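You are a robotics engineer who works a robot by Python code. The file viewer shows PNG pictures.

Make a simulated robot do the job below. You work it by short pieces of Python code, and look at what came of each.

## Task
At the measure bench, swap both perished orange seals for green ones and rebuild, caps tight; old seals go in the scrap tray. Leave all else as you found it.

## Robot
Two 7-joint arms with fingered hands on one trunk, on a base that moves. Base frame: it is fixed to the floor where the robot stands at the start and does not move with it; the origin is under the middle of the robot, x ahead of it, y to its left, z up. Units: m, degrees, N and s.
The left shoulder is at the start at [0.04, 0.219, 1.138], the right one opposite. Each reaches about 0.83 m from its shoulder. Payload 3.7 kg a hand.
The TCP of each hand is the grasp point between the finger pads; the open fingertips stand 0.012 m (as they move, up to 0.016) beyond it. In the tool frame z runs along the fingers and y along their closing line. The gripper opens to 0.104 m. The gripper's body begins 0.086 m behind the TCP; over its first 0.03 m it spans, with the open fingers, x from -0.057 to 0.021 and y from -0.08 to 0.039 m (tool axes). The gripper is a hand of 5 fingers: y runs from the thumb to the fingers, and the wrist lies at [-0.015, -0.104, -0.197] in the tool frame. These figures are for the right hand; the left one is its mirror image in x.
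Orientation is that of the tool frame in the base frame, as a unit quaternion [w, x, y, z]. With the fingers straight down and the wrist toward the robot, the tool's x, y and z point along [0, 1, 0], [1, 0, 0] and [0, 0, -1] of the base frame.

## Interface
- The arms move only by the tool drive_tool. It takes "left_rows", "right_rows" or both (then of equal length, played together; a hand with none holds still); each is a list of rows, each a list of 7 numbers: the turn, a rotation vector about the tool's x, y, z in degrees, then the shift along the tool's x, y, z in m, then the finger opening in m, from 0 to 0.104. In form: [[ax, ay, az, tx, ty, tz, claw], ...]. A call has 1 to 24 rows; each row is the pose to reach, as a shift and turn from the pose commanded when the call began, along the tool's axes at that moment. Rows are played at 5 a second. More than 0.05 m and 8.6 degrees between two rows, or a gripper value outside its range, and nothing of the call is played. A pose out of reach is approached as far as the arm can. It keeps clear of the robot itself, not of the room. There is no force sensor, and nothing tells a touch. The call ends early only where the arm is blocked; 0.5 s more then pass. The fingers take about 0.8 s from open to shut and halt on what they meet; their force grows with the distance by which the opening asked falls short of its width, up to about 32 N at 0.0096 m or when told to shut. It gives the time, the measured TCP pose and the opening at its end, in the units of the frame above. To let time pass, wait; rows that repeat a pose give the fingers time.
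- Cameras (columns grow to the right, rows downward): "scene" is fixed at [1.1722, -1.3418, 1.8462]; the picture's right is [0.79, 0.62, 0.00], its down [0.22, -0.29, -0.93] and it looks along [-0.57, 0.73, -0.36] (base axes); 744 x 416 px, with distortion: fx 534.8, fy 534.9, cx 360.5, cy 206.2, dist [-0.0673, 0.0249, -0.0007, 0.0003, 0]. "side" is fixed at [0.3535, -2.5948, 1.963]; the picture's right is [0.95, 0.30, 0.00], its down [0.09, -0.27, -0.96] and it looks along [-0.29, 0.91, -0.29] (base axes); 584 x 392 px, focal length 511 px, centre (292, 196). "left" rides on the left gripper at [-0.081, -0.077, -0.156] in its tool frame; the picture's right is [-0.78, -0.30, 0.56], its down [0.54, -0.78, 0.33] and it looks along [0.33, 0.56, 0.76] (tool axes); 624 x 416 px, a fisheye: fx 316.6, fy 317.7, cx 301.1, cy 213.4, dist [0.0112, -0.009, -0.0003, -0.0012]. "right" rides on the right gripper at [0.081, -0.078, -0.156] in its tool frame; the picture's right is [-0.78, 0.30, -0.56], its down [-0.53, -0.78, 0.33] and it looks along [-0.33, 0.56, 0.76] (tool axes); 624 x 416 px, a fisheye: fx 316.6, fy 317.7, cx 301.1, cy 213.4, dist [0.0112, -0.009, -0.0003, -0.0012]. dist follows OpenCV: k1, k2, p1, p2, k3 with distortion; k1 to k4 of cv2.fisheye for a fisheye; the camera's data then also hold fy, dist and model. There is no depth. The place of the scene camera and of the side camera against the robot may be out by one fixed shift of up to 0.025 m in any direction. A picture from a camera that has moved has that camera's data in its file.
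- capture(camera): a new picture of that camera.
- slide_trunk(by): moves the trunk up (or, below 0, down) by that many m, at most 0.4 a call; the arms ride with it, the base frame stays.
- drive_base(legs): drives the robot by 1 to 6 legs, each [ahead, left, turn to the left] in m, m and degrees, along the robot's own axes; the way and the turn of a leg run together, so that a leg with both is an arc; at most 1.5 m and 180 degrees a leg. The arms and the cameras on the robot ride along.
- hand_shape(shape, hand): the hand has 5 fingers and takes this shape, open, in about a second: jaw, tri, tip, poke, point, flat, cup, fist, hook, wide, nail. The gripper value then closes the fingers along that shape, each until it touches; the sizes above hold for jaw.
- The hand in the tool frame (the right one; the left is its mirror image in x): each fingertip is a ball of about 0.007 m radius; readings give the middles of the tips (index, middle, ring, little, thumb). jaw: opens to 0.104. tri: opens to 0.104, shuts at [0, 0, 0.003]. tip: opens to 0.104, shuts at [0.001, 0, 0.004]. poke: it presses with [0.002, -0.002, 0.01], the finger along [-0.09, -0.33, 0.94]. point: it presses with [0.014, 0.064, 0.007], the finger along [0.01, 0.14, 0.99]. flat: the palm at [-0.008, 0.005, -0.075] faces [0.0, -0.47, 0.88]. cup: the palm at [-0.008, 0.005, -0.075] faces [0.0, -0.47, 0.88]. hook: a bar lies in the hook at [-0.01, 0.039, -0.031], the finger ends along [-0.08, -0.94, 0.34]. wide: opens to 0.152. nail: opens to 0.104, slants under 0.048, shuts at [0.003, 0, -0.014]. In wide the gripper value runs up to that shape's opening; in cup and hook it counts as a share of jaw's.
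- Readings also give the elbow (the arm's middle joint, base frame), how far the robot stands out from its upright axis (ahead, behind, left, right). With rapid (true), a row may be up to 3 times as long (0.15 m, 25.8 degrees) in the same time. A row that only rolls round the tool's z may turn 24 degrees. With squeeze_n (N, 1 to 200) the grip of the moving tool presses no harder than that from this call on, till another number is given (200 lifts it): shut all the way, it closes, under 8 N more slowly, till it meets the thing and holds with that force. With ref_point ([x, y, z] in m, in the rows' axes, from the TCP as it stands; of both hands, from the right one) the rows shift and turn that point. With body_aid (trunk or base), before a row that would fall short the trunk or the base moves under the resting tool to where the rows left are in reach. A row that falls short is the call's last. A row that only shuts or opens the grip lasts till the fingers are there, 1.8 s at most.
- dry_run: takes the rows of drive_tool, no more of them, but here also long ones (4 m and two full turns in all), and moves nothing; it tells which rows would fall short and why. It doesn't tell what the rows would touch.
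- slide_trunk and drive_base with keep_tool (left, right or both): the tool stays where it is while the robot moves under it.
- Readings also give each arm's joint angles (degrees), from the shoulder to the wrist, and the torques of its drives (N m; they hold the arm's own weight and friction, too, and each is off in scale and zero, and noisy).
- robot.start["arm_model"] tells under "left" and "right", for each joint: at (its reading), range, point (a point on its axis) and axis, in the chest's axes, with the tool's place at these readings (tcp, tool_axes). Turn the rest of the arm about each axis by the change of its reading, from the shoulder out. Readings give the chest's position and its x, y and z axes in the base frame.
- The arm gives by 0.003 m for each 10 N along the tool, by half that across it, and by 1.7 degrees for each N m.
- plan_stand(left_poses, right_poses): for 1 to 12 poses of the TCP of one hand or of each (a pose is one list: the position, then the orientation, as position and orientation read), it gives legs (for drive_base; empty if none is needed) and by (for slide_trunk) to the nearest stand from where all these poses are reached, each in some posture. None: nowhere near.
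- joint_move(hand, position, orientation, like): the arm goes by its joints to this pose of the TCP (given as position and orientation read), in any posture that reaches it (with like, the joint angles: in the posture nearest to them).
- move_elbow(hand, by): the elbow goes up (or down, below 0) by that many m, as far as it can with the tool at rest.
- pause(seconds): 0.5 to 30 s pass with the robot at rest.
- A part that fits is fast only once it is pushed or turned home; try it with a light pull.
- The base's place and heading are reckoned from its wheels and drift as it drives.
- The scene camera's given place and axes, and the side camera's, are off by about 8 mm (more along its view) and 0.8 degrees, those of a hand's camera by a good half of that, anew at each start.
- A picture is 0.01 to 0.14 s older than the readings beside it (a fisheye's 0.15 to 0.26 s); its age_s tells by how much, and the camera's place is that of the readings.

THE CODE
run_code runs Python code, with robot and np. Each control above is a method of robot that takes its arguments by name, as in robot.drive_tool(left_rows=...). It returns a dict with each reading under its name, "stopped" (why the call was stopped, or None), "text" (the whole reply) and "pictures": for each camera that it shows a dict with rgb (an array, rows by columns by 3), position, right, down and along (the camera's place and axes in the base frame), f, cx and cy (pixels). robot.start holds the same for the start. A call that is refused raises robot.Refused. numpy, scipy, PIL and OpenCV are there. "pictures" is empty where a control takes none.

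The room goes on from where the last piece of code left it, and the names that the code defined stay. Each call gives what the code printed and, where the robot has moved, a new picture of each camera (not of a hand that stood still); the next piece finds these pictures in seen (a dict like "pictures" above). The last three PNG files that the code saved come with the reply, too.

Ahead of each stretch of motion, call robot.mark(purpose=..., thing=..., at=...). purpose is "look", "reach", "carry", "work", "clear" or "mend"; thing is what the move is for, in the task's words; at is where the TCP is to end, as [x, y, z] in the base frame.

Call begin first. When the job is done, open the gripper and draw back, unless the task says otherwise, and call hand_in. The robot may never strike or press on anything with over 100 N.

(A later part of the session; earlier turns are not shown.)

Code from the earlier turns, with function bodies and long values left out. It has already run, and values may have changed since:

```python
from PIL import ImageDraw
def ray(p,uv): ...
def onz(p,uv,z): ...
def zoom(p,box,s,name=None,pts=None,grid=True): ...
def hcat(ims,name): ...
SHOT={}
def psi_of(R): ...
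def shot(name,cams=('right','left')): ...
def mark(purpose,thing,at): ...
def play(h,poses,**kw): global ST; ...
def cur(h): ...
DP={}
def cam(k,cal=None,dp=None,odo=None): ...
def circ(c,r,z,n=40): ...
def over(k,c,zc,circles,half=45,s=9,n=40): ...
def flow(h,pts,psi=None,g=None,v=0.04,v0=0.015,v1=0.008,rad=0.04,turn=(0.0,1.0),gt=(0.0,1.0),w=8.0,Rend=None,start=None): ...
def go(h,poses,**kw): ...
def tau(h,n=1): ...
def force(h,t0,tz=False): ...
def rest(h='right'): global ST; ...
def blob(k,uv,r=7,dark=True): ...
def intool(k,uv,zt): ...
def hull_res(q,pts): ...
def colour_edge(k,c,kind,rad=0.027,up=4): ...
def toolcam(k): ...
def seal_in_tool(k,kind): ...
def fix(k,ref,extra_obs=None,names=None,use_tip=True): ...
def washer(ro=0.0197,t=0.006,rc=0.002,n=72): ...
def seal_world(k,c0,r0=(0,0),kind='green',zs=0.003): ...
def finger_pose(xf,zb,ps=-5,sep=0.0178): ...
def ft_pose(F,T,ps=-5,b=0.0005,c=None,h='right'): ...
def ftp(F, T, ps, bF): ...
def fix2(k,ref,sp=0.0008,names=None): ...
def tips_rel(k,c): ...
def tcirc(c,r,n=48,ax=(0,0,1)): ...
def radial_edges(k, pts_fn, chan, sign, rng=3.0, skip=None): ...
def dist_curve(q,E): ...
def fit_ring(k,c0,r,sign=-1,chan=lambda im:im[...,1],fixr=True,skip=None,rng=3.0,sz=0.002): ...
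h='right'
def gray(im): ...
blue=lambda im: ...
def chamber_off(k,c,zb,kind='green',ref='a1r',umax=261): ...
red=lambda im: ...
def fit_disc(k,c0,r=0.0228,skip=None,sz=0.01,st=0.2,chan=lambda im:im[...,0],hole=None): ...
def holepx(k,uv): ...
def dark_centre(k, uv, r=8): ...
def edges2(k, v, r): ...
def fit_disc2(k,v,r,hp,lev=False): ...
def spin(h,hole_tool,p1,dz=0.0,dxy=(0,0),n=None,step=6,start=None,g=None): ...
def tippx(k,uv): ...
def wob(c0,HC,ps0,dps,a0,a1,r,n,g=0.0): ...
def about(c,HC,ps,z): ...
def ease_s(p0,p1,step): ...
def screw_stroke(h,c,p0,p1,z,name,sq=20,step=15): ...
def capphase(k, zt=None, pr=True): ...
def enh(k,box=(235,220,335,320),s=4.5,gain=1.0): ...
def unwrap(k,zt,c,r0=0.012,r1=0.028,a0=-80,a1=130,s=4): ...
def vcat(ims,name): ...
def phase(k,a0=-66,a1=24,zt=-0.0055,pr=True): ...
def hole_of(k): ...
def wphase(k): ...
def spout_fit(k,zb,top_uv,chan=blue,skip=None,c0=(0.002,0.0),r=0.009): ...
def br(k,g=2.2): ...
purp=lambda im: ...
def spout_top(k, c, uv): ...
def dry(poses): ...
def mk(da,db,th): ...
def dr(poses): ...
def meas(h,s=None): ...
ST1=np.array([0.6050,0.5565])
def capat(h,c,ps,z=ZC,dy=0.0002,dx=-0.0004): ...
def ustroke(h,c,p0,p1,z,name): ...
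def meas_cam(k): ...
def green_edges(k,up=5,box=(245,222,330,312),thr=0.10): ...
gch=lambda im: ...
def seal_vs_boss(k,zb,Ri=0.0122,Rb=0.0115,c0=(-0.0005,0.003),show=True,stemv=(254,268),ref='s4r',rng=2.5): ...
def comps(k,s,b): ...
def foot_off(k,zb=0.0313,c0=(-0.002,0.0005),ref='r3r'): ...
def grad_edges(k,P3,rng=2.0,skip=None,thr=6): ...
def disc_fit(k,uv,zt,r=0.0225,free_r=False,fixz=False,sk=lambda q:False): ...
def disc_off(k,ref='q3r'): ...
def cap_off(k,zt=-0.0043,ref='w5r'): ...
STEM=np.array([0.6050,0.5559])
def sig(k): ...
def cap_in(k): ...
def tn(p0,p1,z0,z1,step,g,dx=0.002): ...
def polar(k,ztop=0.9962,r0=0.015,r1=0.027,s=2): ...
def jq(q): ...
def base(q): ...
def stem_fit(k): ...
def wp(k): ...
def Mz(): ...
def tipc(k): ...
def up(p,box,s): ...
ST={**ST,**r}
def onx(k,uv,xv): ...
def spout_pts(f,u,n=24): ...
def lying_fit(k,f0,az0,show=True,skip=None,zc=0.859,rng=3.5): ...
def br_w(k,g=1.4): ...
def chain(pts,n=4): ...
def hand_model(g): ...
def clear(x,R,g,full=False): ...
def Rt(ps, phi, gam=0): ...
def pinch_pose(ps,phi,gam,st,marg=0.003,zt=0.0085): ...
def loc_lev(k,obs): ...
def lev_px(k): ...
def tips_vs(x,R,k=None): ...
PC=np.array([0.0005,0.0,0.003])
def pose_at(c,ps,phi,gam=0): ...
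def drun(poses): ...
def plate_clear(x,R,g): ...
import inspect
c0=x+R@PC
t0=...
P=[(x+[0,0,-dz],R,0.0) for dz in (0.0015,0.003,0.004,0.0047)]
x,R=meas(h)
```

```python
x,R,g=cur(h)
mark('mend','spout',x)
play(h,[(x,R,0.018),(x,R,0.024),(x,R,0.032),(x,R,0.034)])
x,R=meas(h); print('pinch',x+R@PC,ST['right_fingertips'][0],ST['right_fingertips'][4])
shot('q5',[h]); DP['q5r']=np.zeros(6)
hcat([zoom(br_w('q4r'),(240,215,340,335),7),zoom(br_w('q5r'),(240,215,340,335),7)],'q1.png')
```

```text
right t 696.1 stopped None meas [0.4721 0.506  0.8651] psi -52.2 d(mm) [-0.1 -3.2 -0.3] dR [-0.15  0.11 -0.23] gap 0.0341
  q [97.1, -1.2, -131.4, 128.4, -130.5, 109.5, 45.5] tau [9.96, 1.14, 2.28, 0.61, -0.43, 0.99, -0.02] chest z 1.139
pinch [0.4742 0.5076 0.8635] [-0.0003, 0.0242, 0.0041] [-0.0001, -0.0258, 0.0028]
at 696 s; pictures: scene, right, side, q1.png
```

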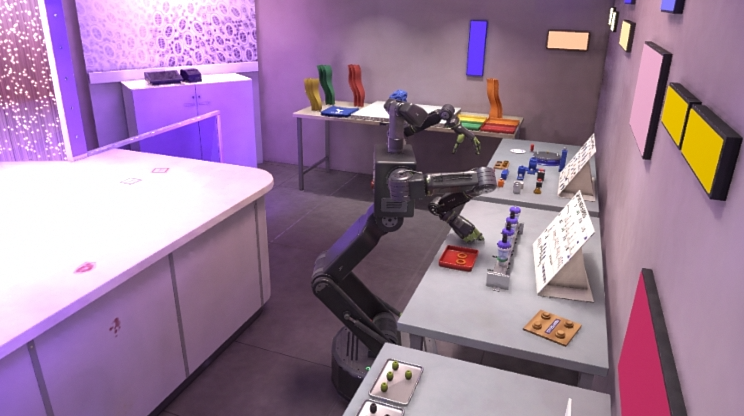

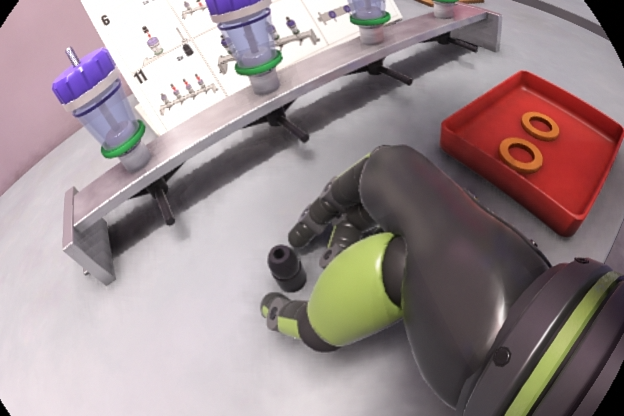

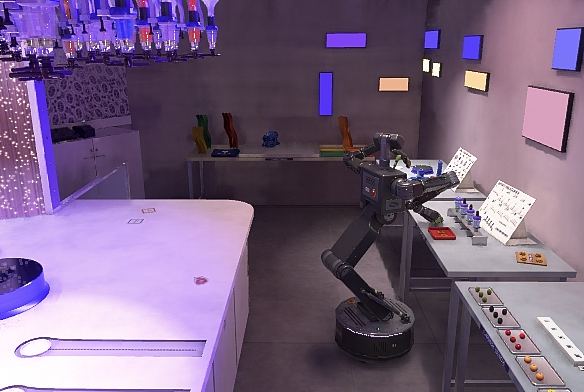

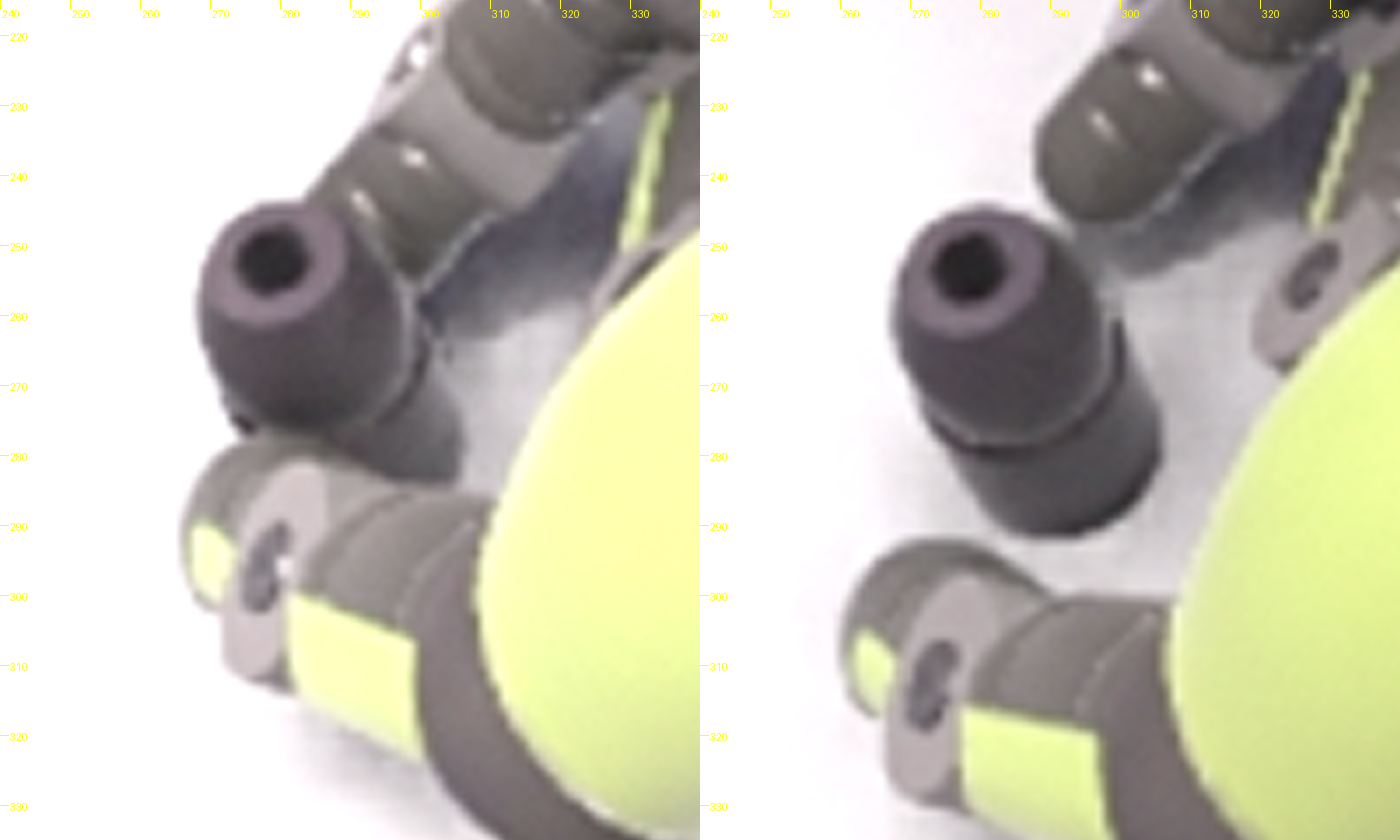

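```python
k='q5r'; q=blob(k,(278.3,253),r=7); SP=onz(cam(k),q,0.8822) if True else None
print(q,SP)
hcat([over(k,SP[:2],0.866,[(0.009,0.850),(0.009,0.870),(0.0052,0.8822)],half=35,s=10)],'q1.png')
P=[pose_at([SP[0],SP[1],z],ps,ph)+(0.034,) for z,ps,ph in [(0.8645,-52,46),(0.8655,-52.3,40),(0.866,-52.8,32),(0.866,-53.3,24),(0.866,-53.8,16),(0.8655,-54.4,9),(0.865,-54.8,3),(0.8645,-55,0),(0.8645,-55,0)]]
print(drun(P),[round(clear(x_,R_,0.034)*1000,1) for x_,R_,_ in P])
SPP=spout_pts(np.r_[SP[:2],0.85],[0,0,1])
for x_,R_,g_ in P:
    S=hand_model(g_); W=x_+S[:,:3]@R_.T; print(round(1000*(np.linalg.norm(W[:,None]-SPP[None],axis=2).min(1)-S[:,3]).min(),1),end=' ')
```

```text
[278.5038 253.3643] [0.4735 0.5083 0.8822]
ok [np.float64(9.9), np.float64(17.1), np.float64(18.8), np.float64(19.7), np.float64(20.5), np.float64(20.4), np.float64(20.1), np.float64(19.6), np.float64(19.6)]
9.0 8.7 8.6 8.6 8.6 8.7 8.8 8.3 8.3
at 696 s; pictures: scene, side, q1.png
```

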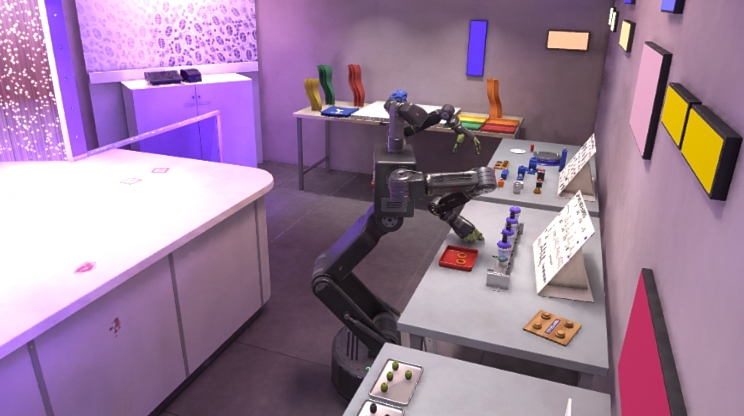

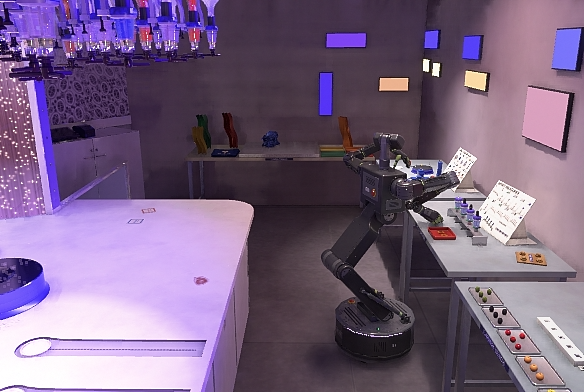

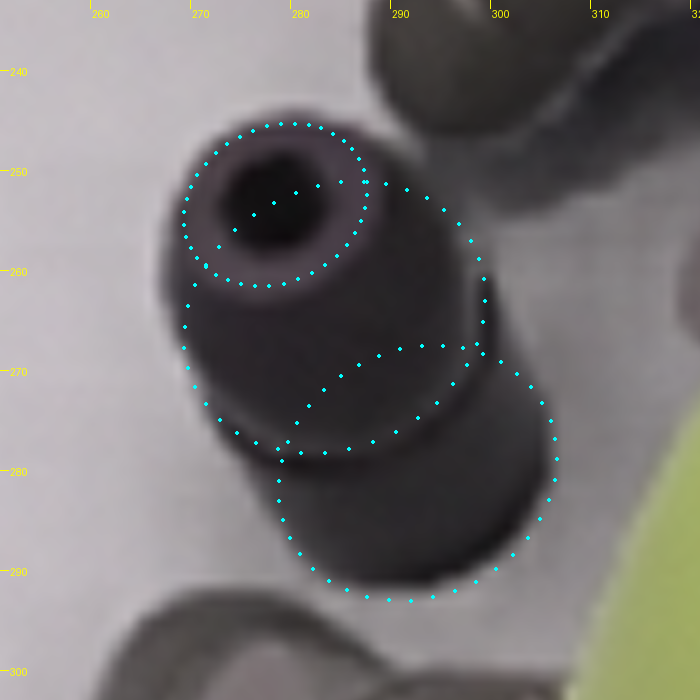

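```python
G=[0.038,0.042,0.044,0.044,0.044,0.042,0.038,0.034,0.032]
P=[(x_,R_,g_) for (x_,R_,_),g_ in zip(P,G)]
mark('mend','spout',P[-1][0]); play(h,P); rest()
x,R=meas(h); print('pinch',x+R@PC,ST['right_fingertips'][0],ST['right_fingertips'][4])
shot('q6',[h]); DP['q6r']=np.zeros(6)
zoom(br_w('q6r'),(250,225,340,315),10,'q1.png')
```

```text
right t 698.5 stopped None meas [0.4702 0.5084 0.8675] psi -55.0 d(mm) [-2.9  0.4  0. ] dR [-0.15  0.21  0.02] gap 0.0315
  q [101.8, 5.8, -115.5, 105.4, -90.8, 100.1, -10.2] tau [11.87, 1.44, 3.22, -0.42, -0.35, 0.76, 0.08] chest z 1.139
right t 699.0 stopped None meas [0.4703 0.5084 0.8676] psi -55.0 d(mm) [-2.8  0.3  0.1] dR [-0.15  0.21  0.02] gap 0.0308
  q [101.9, 5.9, -115.5, 105.4, -90.8, 100.1, -10.1] tau [11.72, 1.44, 3.27, -0.54, -0.27, 0.78, 0.03] chest z 1.139
pinch [0.4707 0.5087 0.8646] [-0.0003, 0.0242, 0.0041] [-0.0003, -0.0239, 0.0029]
at 699 s; pictures: scene, right, side, q1.png
```

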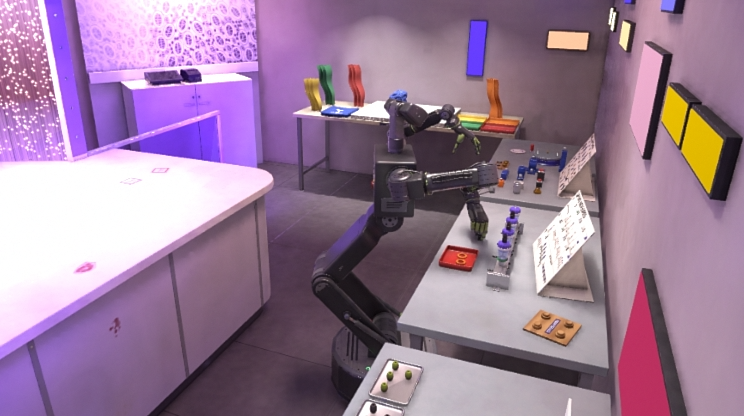

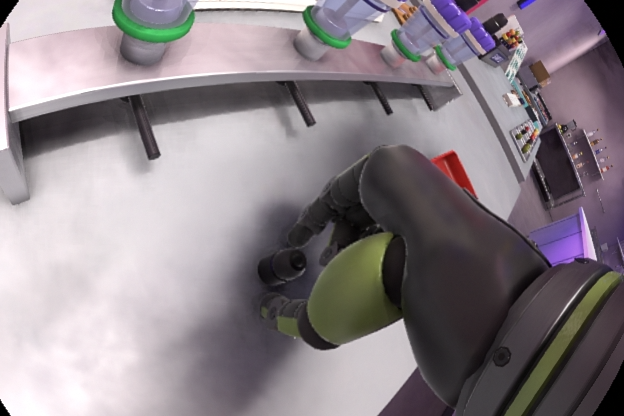

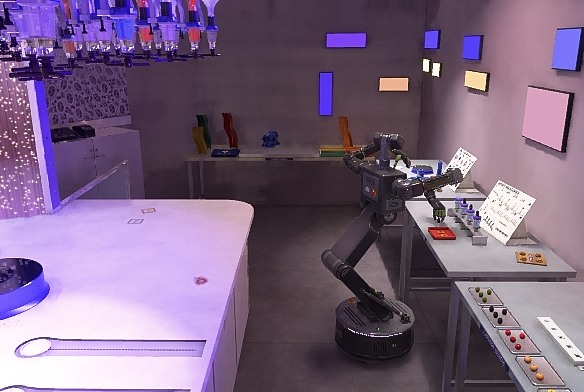

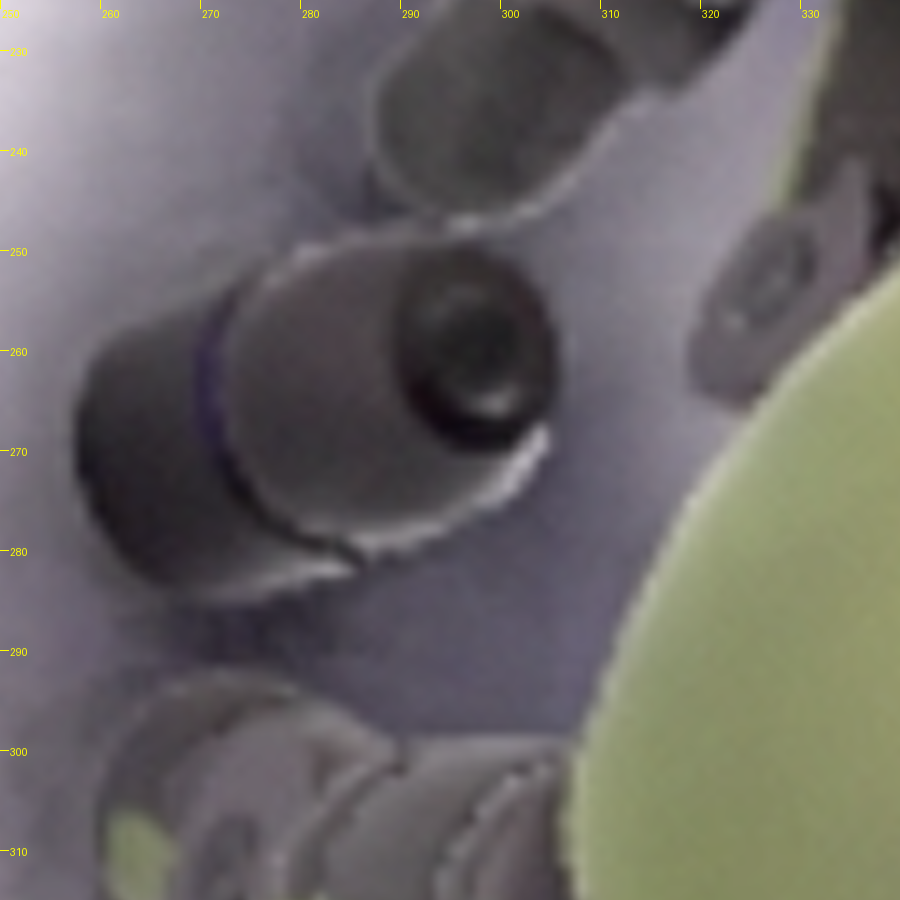

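```python
k='q6r'
print(onz(cam(k),(298.0,260.3),0.8822), SP)
# triangulate the top from two views
def tri2(k1,q1,k2,q2):
    p1,p2=cam(k1),cam(k2); d1,d2=ray(p1,q1),ray(p2,q2); A=np.c_[d1,-d2]; s=np.linalg.lstsq(A,p2['position']-p1['position'],rcond=None)[0]
    return p1['position']+s[0]*d1,p2['position']+s[1]*d2
print(tri2('q5r',(278.5,253.4),'q6r',(297.7,260.0)))
gray=lambda im: im.astype(float).mean(2)
for zb in (0.0165,0.0176,0.0186):
    try: f_,t_,E=spout_fit(k,zb,(297.7,260.0),chan=gray,c0=(0.002,0.002))
    except Exception as e: print(e)
x,R=meas(h); print(R.T@(np.r_[SP[:2],0.85]-x))
pp=br_w(k); im=zoom(pp,(250,235,320,300),13,pts=spout_pts(np.r_[SP[:2],0.85],[0,0,1],40)); d=ImageDraw.Draw(im)
for e in E: d.ellipse([(e[0]-250)*13-2,(e[1]-235)*13-2,(e[0]-250)*13+2,(e[1]-235)*13+2],fill='red')
im.save('q1.png')
```

```text
[0.4734 0.5119 0.8822] [0.4735 0.5083 0.8822]
(array([0.4747, 0.5082, 0.8805]), array([0.4733, 0.51  , 0.8794]))
q6r ring [ 1.59  2.89 16.5   9.  ] n 21 res 0.55
  top [  5.51  -1.84 -16.1 ] foot [ 1.59  2.89 16.5 ] lean deg [-6.8  8.2]
q6r ring [ 1.54  2.9  17.6   9.  ] n 23 res 0.36
  top [  4.96  -1.25 -15.  ] foot [ 1.54  2.9  17.6 ] lean deg [-5.9  7.2]
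q6r ring [ 2.05  2.53 18.6   9.  ] n 21 res 0.22
  top [  4.46  -0.72 -14.  ] foot [ 2.05  2.53 18.6 ] lean deg [-4.2  5.7]
[0.0027 0.0019 0.0176]
at 699 s; pictures: q1.png
```

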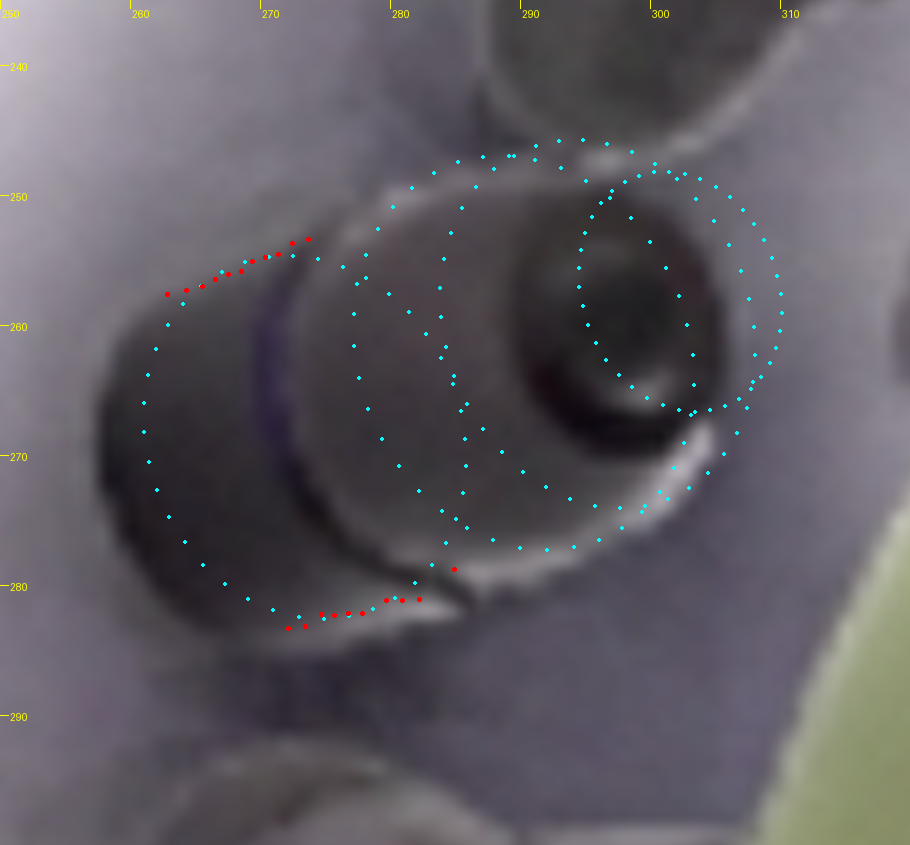

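```python
x,R,g=cur(h)
d=np.array([0.0018,0.0030,-0.0005])
P=[(x+d*0.5,R,0.030),(x+d,R,0.028),(x+d,R,0.027)]
mark('mend','spout',P[-1][0]); play(h,P); rest()
x,R=meas(h); print('pinch',x+R@PC,ST['right_fingertips'][0],ST['right_fingertips'][4])
shot('q7',[h]); DP['q7r']=np.zeros(6)
zoom(br_w('q7r'),(250,225,340,315),10,'q1.png')
```

```text
right t 700.0 stopped None meas [0.4741 0.5086 0.8681] psi -55.0 d(mm) [-0.8 -2.4  1.1] dR [-0.15  0.21  0.02] gap 0.0262
  q [101.7, 5.7, -115.6, 104.5, -91.0, 100.0, -10.8] tau [11.89, 1.79, 3.22, -0.45, -0.34, 0.74, 0.0] chest z 1.139
right t 700.5 stopped None meas [0.4742 0.5086 0.8682] psi -55.0 d(mm) [-0.7 -2.5  1.2] dR [-0.15  0.21  0.02] gap 0.0262
  q [101.7, 5.7, -115.6, 104.5, -91.0, 100.0, -10.8] tau [11.72, 1.7, 3.32, -0.53, -0.27, 0.77, 0.03] chest z 1.139
pinch [0.4746 0.5089 0.8652] [-0.0004, 0.0209, 0.0043] [-0.0005, -0.0214, 0.0028]
at 701 s; pictures: scene, right, side, q1.png
```

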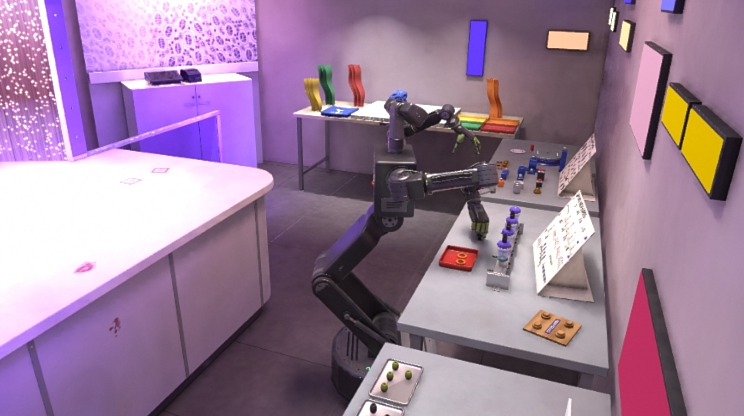

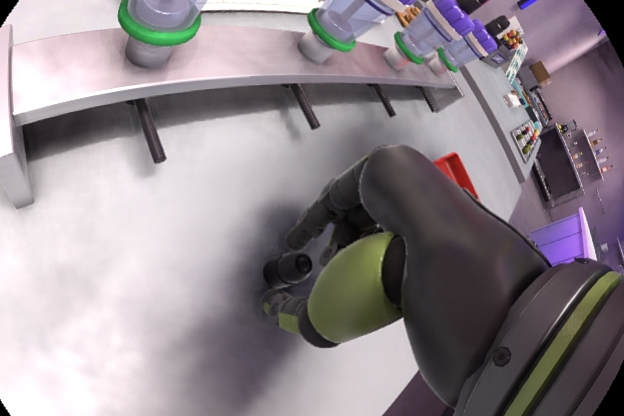

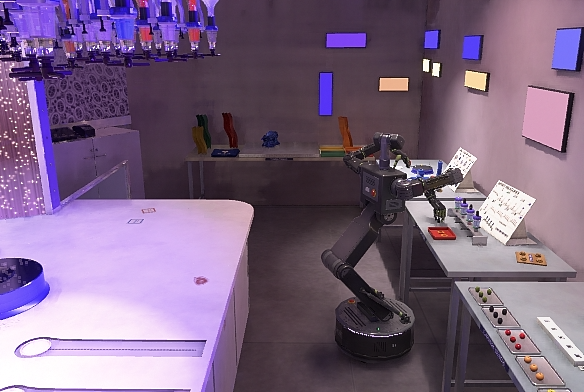

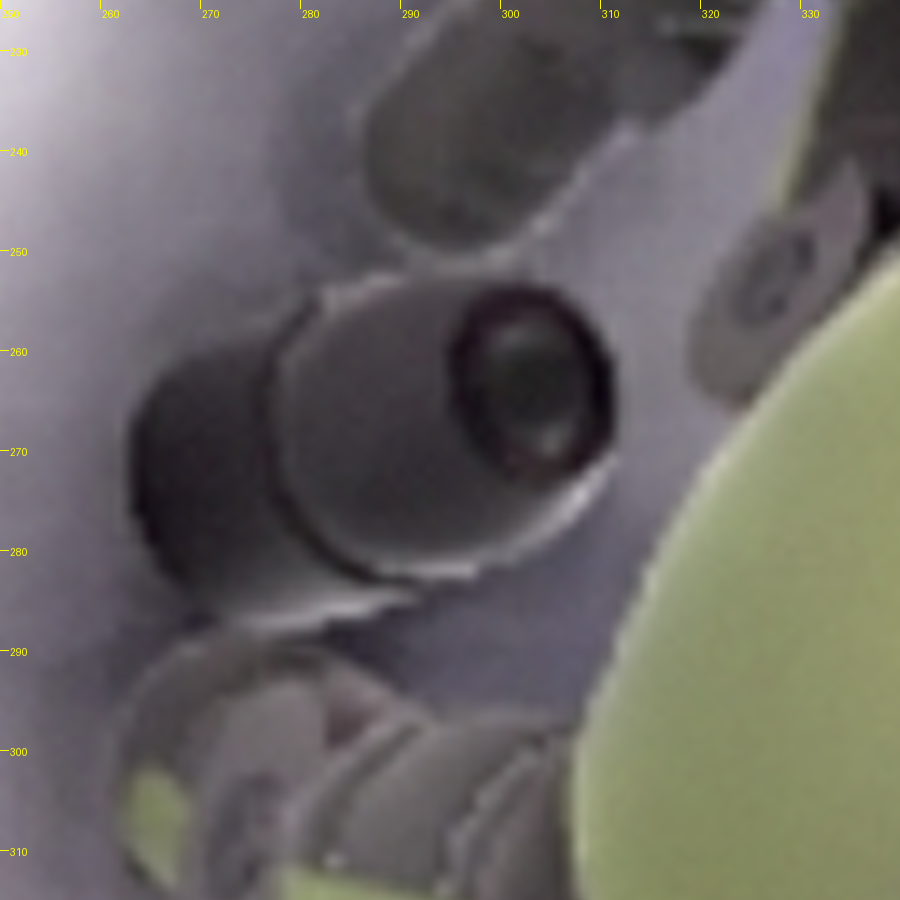

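```python
k='q7r'; x,R=meas(h)
for zt in (-0.013,-0.014,-0.015): print(zt,(intool(k,(303.2,263.2),zt)*1000).round(2))
p=cam(k); pp=dict(p); pp['rgb']=br_w(k)['rgb']
def sph(c,r,o):
    v=c-o; v/=np.linalg.norm(v); e1=np.cross(v,[0,0,1.]); e1/=np.linalg.norm(e1); e2=np.cross(v,e1); a=np.linspace(0,2*np.pi,40); return c+r*(np.cos(a)[:,None]*e1+np.sin(a)[:,None]*e2)
T=x+SHOT[k]['tips'][[0,4]]@R.T
top=x+R@intool(k,(303.2,263.2),-0.014)
pts=np.r_[sph(T[0],0.007,p['position']),sph(T[1],0.007,p['position']),spout_pts(top-[0,0,0.0322],[0,0,1],40)]
zoom(pp,(250,220,330,320),10,'q1.png',pts=pts)
```

```text
-0.013 [  0.1   -0.09 -13.  ]
-0.014 [  0.62  -0.63 -14.  ]
-0.015 [  1.15  -1.16 -15.  ]
at 701 s; pictures: q1.png
```

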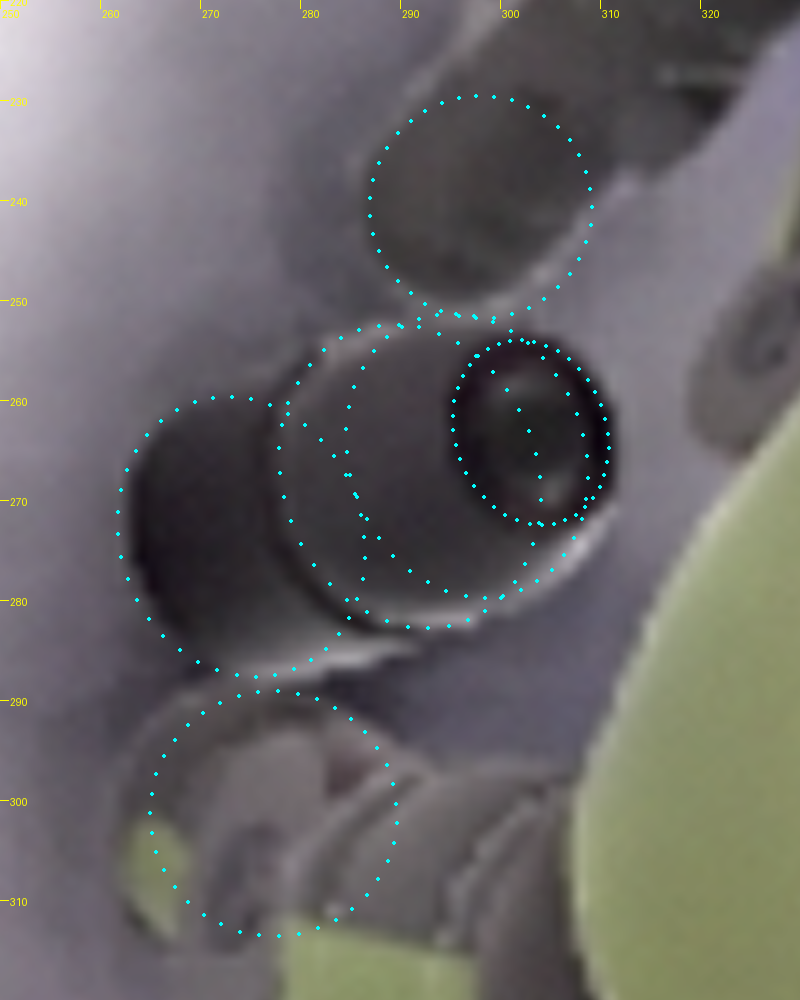

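```python
x,R,g=cur(h)
mark('mend','spout',x)
play(h,[(x,R,0.021),(x,R,0.0)],squeeze_n=9)
print(ST['right_fingertips'][0],ST['right_fingertips'][4])
shot('q8',[h]); DP['q8r']=np.zeros(6)
hcat([zoom(br_w('q7r'),(250,225,330,315),8),zoom(br_w('q8r'),(250,225,330,315),8)],'q1.png')
```

```text
right t 702.0 stopped None meas [0.4742 0.5086 0.8681] psi -55.0 d(mm) [-0.7 -2.5  1.1] dR [-0.15  0.21  0.02] gap 0.0178
  q [101.7, 5.7, -115.6, 104.5, -91.0, 100.0, -10.8] tau [11.7, 1.17, 3.32, -0.56, -0.29, 0.77, 0.03] chest z 1.139
[0.0002, 0.0144, 0.0029] [0.0006, -0.0137, 0.0019]
at 702 s; pictures: scene, right, side, q1.png
```

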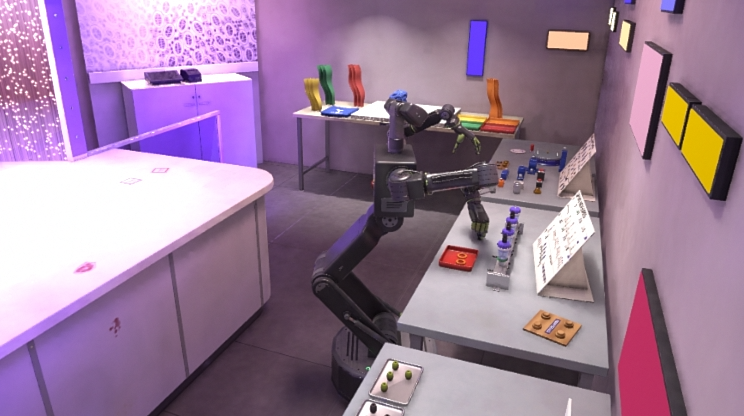

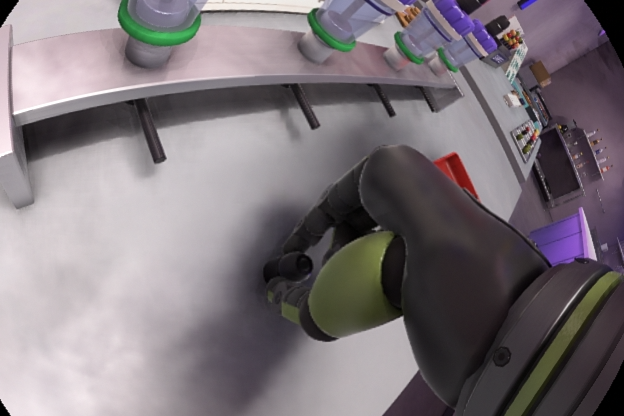

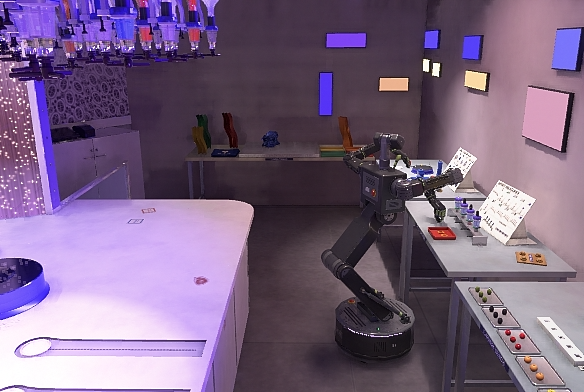

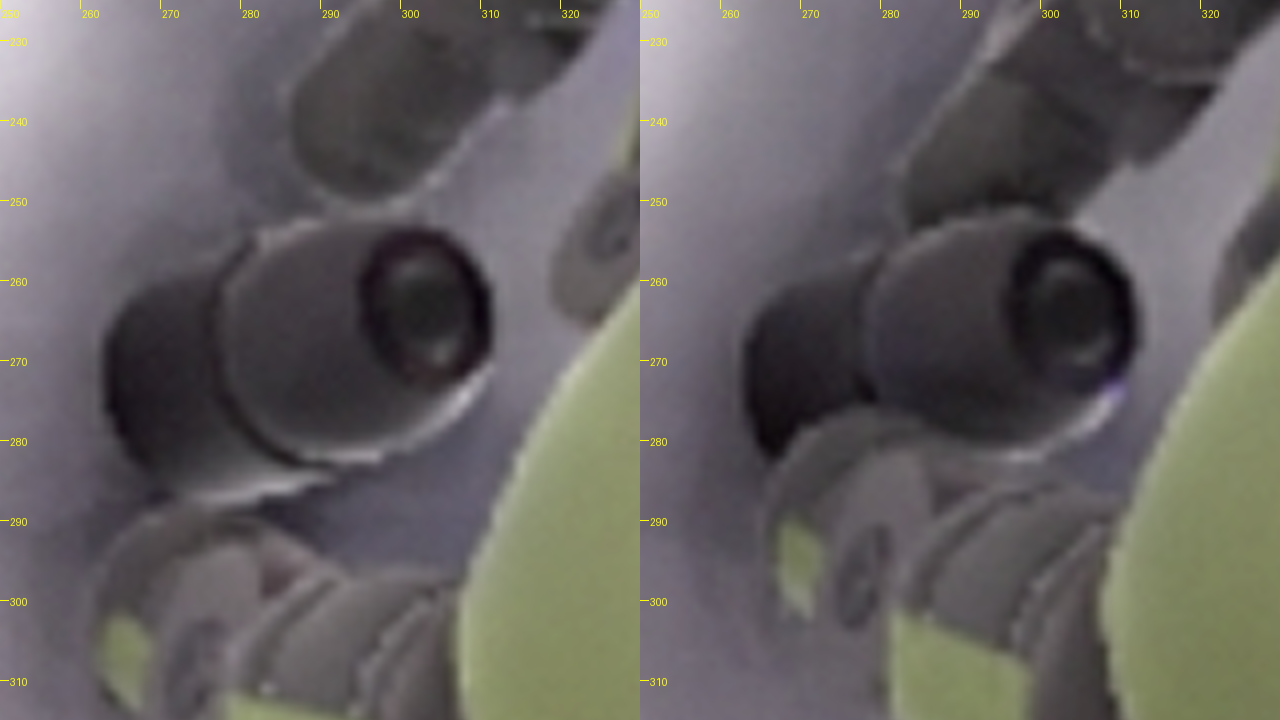

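```python
x,R,g=cur(h)
P=[(x+[0.0001*i,0,dz],R,0.0) for i,dz in enumerate((0.002,0.006,0.012,0.020,0.028,0.033))]
mark('carry','spout',P[-1][0]); play(h,P)
print(ST['right_fingertips'][0],ST['right_fingertips'][4])
shot('q9',[h]); DP['q9r']=np.zeros(6)
hcat([zoom(br_w('q8r'),(250,225,330,315),8),zoom(br_w('q9r'),(250,225,330,315),8)],'q1.png')
```

```text
right t 703.6 stopped None meas [0.4752 0.5096 0.8994] psi -55.0 d(mm) [-0.2 -1.5 -0.6] dR [-0.15  0.21  0.02] gap 0.0178
  q [105.0, 6.9, -112.9, 105.4, -88.1, 102.3, -12.4] tau [11.7, 1.59, 3.37, -0.95, -0.26, 0.81, -0.01] chest z 1.139
[0.0002, 0.0144, 0.0029] [0.0006, -0.0137, 0.0019]
at 704 s; pictures: scene, right, side, q1.png
```

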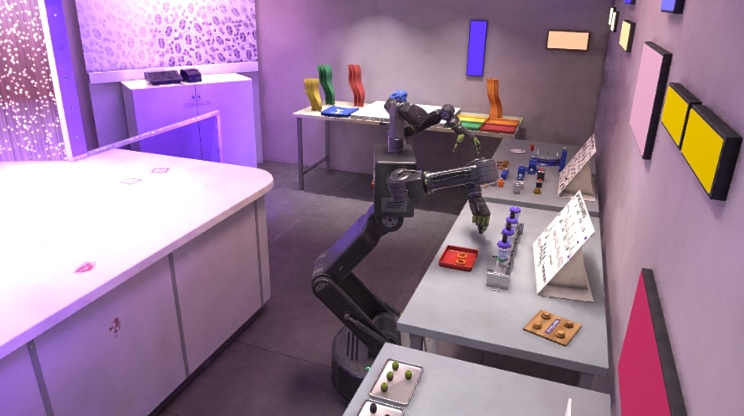

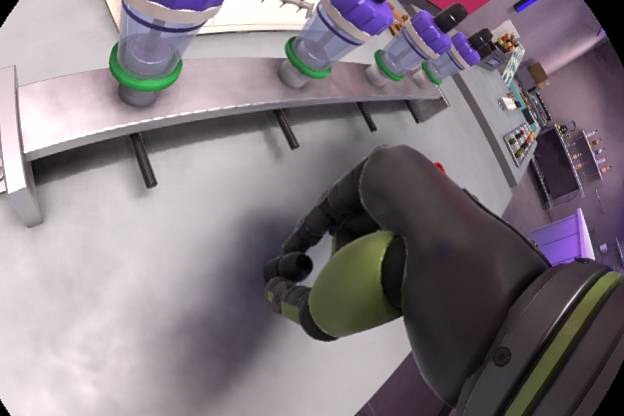

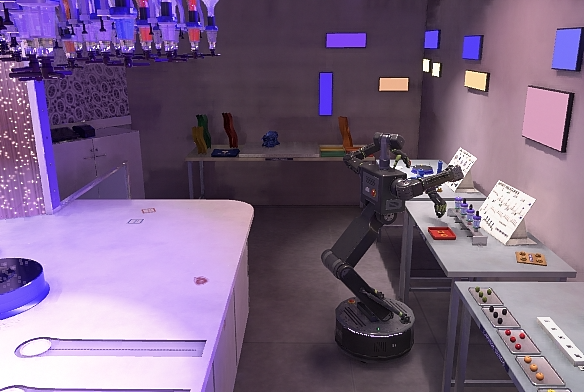

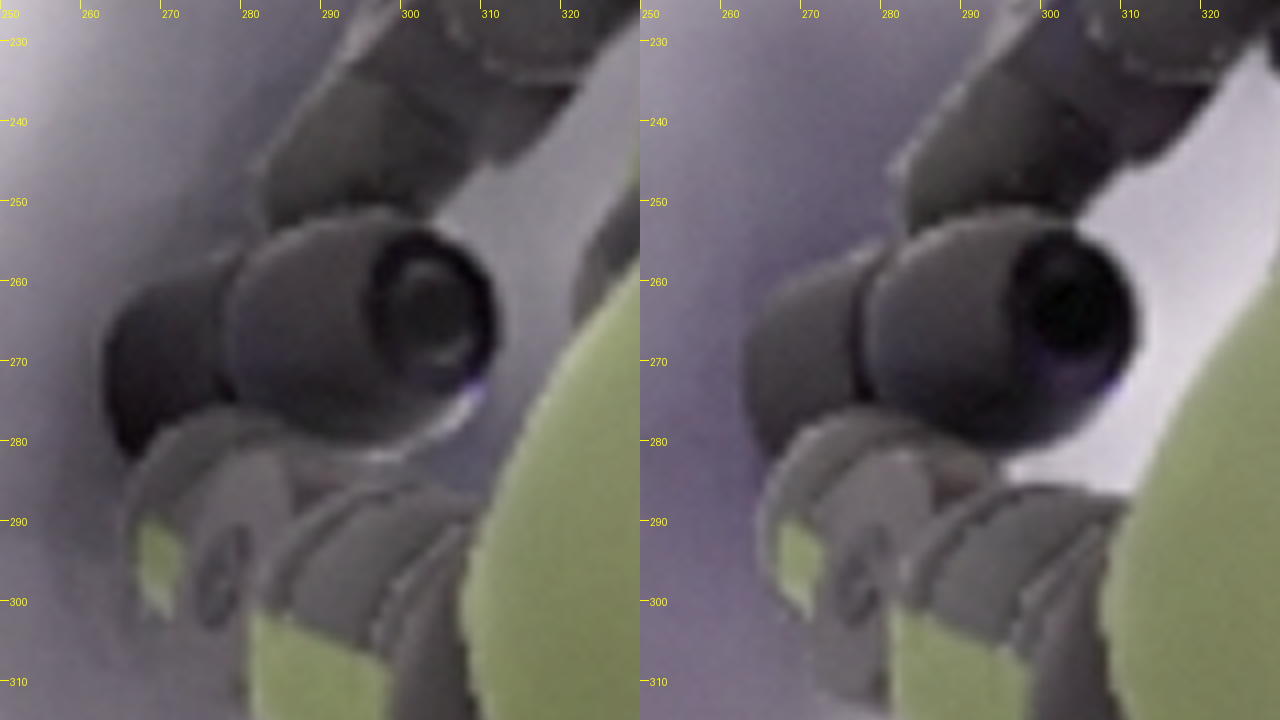

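```python
print(STEM,ST1)
tgt=np.array([0.6047,0.5568,1.0345])
P=flow(h,[(0.490,0.514,1.00),(0.53,0.529,1.056),(0.5985,0.5545,1.052),tgt],g=0.0,v=0.028,v0=0.010,v1=0.004,rad=0.035)
print(len(P),drun(P),min(clear(x_,R_,0.017) for x_,R_,_ in P[:-4]))
print(np.array([p[0] for p in P]).round(4))
mark('carry','spout',tgt); go(h,P); rest()
print(ST['right_fingertips'][0],ST['right_fingertips'][4])
shot('r0',[h]); fix2('r0r','x6r')
hcat([zoom(br_w('q9r'),(240,225,330,315),8),zoom(br_w('r0r'),(240,225,330,315),8)],'q1.png')
```

```text
[0.605  0.5559] [0.605  0.5565]
12 ok 0.0465966939547327
[[0.4774 0.5114 0.9137]
 [0.4805 0.5121 0.935 ]
 [0.4844 0.5129 0.962 ]
 [0.4903 0.5145 0.9887]
 [0.501  0.5182 1.0137]
 [0.5163 0.5239 1.0358]
 [0.5378 0.5319 1.0505]
 [0.5612 0.5406 1.0541]
 [0.5803 0.5477 1.052 ]
 [0.5942 0.5529 1.0468]
 [0.6019 0.5558 1.0398]
 [0.6047 0.5568 1.0345]]
right t 706.7 stopped None meas [0.6046 0.5556 1.0338] psi -55.0 d(mm) [-0.1 -1.2 -0.7] dR [-0.15  0.21  0.02] gap 0.0178
  q [118.4, 0.5, -117.0, 69.7, -80.7, 103.2, -48.7] tau [13.71, 3.45, 2.55, -2.21, -0.88, 0.53, 0.05] chest z 1.1386
right t 707.2 stopped None meas [0.6047 0.5555 1.0339] psi -55.0 d(mm) [-0.  -1.3 -0.6] dR [-0.15  0.21  0.02] gap 0.0178
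  q [118.5, 0.5, -117.0, 69.7, -80.7, 103.2, -48.7] tau [13.46, 3.27, 2.57, -2.22, -0.89, 0.54, 0.02] chest z 1.1386
[0.0002, 0.0144, 0.0029] [0.0006, -0.0137, 0.0019]
r0r 12 true [0.6055 0.5562 1.0336] true-cmd [ 0.8 -0.6 -0.9]
at 707 s; pictures: scene, right, side, q1.png
```

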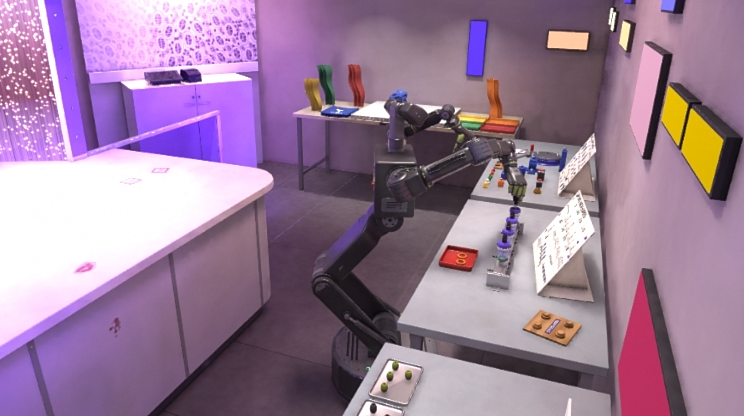

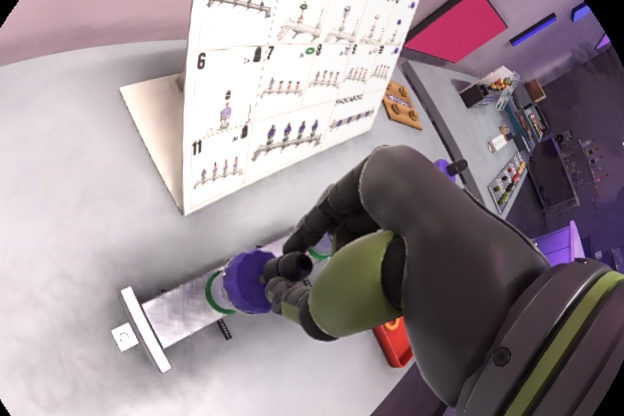

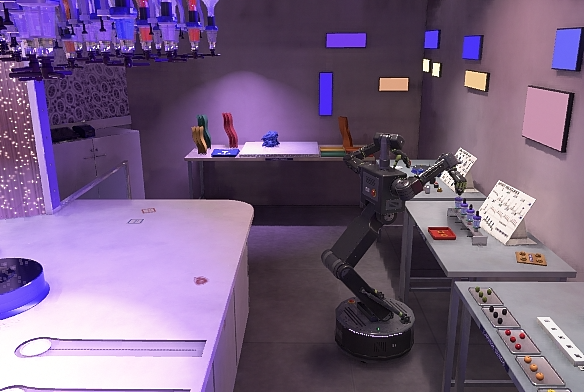

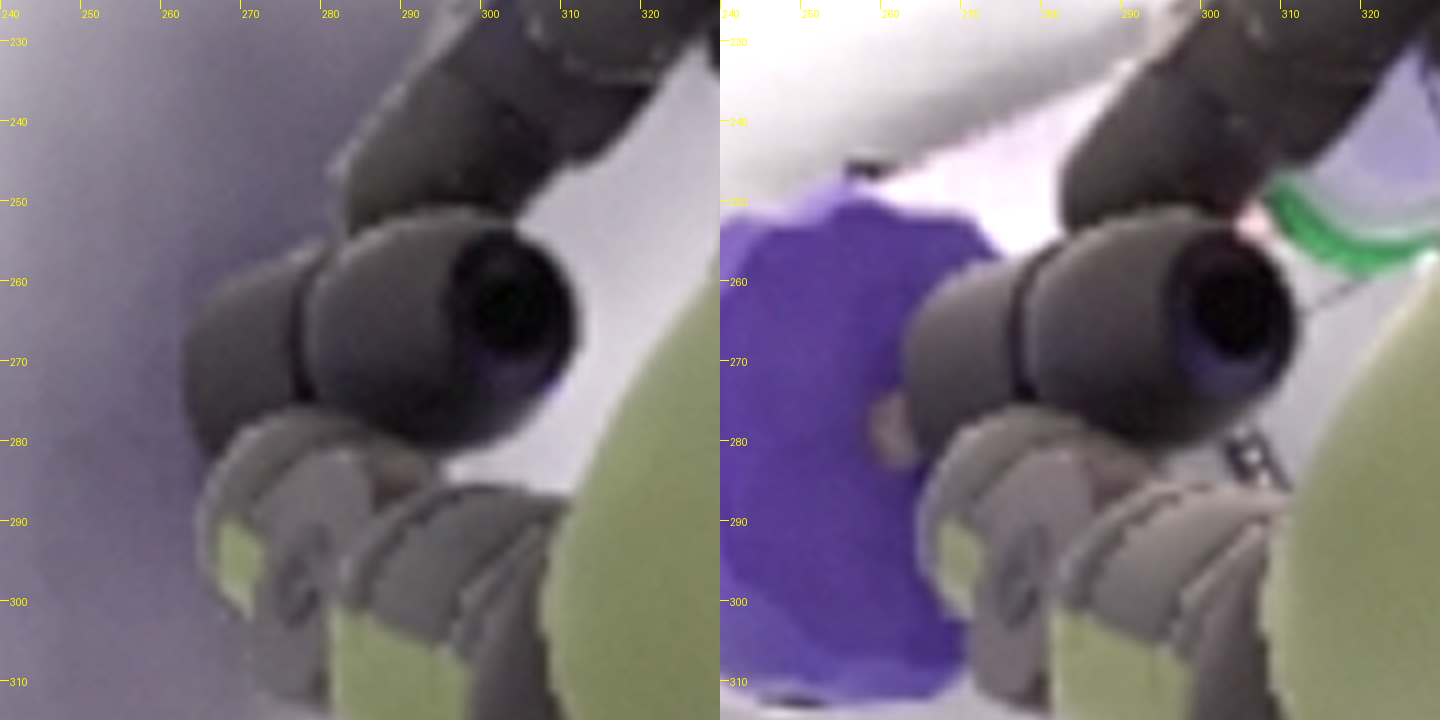

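```python
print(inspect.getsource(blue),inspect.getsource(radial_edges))
ims=[]
for k in ('n2r','n3r','n4r','r0r'):
    if k in SHOT:
        x_,R_=cam(k)['tool']; print(k,x_,round(psi_of(R_),1),DP.get(k))
        ims.append(zoom(br_w(k),(240,235,325,305),5))
hcat(ims,'q1.png')
```

```text
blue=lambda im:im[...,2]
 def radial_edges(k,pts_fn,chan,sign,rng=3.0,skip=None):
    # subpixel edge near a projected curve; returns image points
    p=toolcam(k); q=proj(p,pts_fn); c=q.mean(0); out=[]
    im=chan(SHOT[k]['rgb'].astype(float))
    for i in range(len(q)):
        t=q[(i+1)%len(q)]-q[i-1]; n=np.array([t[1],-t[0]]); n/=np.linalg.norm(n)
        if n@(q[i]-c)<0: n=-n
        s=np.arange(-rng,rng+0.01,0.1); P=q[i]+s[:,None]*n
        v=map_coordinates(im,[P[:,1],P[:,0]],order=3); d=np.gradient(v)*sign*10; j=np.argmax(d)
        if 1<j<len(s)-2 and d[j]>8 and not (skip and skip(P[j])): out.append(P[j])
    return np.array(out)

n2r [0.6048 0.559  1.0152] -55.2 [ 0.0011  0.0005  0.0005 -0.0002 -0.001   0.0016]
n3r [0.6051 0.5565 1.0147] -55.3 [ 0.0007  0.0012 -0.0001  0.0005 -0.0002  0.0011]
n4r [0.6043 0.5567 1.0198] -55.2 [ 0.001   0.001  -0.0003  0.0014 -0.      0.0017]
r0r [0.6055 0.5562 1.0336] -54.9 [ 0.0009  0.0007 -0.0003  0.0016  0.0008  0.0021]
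at 707 s; pictures: q1.png
```

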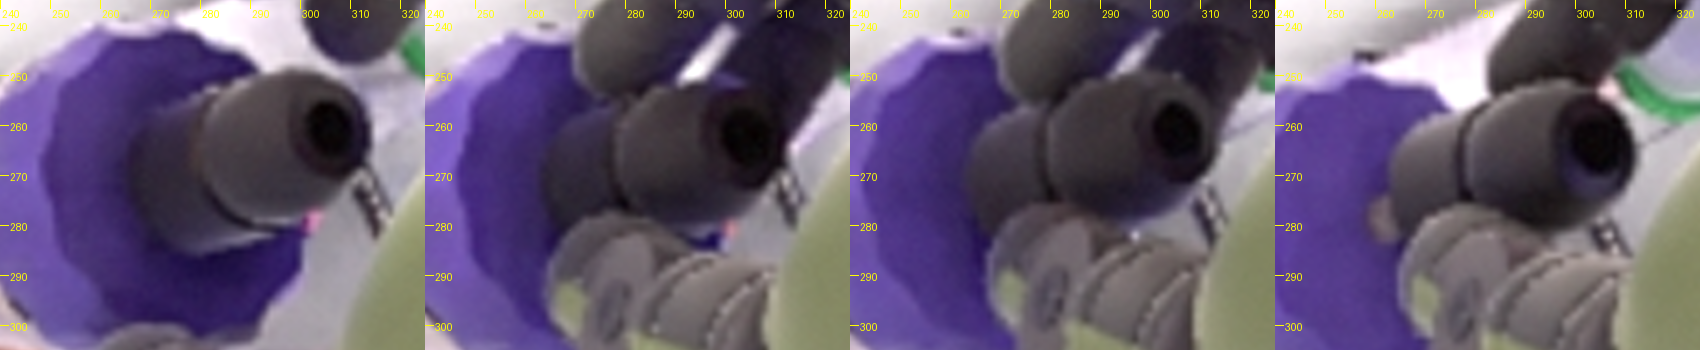

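```python
def foot_w(k,zb,top_uv,c0,skip,chan=blue):
    f_,t_,E=spout_fit(k,zb,top_uv,chan=chan,c0=c0,skip=skip); x_,R_=cam(k)['tool']
    print('   world foot',(x_+R_@f_).round(4),'top',(x_+R_@t_).round(4)); 
    im=zoom(br_w(k),(245,240,320,295),9,pts=np.r_[x_+tcirc(f_,0.009,48)@R_.T,circ(ST1,0.003,0.996,20),circ(ST1,0.003,1.0095,20)]); d=ImageDraw.Draw(im)
    for e in E: d.ellipse([(e[0]-245)*9-2,(e[1]-240)*9-2,(e[0]-245)*9+2,(e[1]-240)*9+2],fill='red')
    return f_,t_,im
ims=[]
for k,uv,c0,sk in [('n2r',(304.5,261),(0.0005,0.0015),lambda P:P[0]>279),('n3r',(303.8,261.5),(0.001,0.0),lambda P:P[0]>274 or P[1]>279)]:
    zb=cam(k)['tool'][0][2]-0.996; q=blob(k,uv,r=7); print(q)
    ims.append(foot_w(k,zb,q,c0,sk)[2])
k='r0r'; q=blob(k,(304.5,263),r=7); print(q)
for zb in (0.0172,0.0181,0.019):
    f_,t_,im=foot_w(k,zb,q,(0.0003,0.0),lambda P:P[0]>273 or P[1]>272.5)
    if zb==0.0181: ims.append(im)
hcat(ims,'q1.png')
```

```text
[305.9433 261.0396]
n2r ring [-0.89  2.44 19.17  9.  ] n 21 res 0.30
  top [ -0.87   1.75 -13.43] foot [-0.89  2.44 19.17] lean deg [-0.   1.2]
   world foot [0.6054 0.5565 0.996 ] top [0.6051 0.5572 1.0286]
[304.3008 262.5278]
n3r ring [ 0.16  0.53 18.68  9.  ] n 13 res 0.22
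  top [  0.07   0.13 -13.92] foot [ 0.16  0.53 18.68] lean deg [0.2 0.7]
   world foot [0.6055 0.5561 0.996 ] top [0.6053 0.5564 1.0286]
[304.8634 263.5014]
r0r ring [-0.13 -0.75 17.2   9.  ] n 12 res 0.17
  top [  0.32  -1.   -15.4 ] foot [-0.13 -0.75 17.2 ] lean deg [-0.8  0.4]
   world foot [0.6049 0.5567 1.0164] top [0.6053 0.5572 1.049 ]
r0r ring [-0.5 -0.3 18.1  9. ] n 12 res 0.20
  top [ -0.16  -0.51 -14.5 ] foot [-0.5 -0.3 18.1] lean deg [-0.6  0.4]
   world foot [0.6049 0.5561 1.0155] top [0.6052 0.5565 1.0481]
r0r ring [-0.84  0.13 19.    9.  ] n 12 res 0.19
  top [ -0.64  -0.03 -13.6 ] foot [-0.84  0.13 19.  ] lean deg [-0.4  0.3]
   world foot [0.6048 0.5556 1.0146] top [0.6051 0.5559 1.0472]
at 707 s; pictures: none, as the robot has not moved
```

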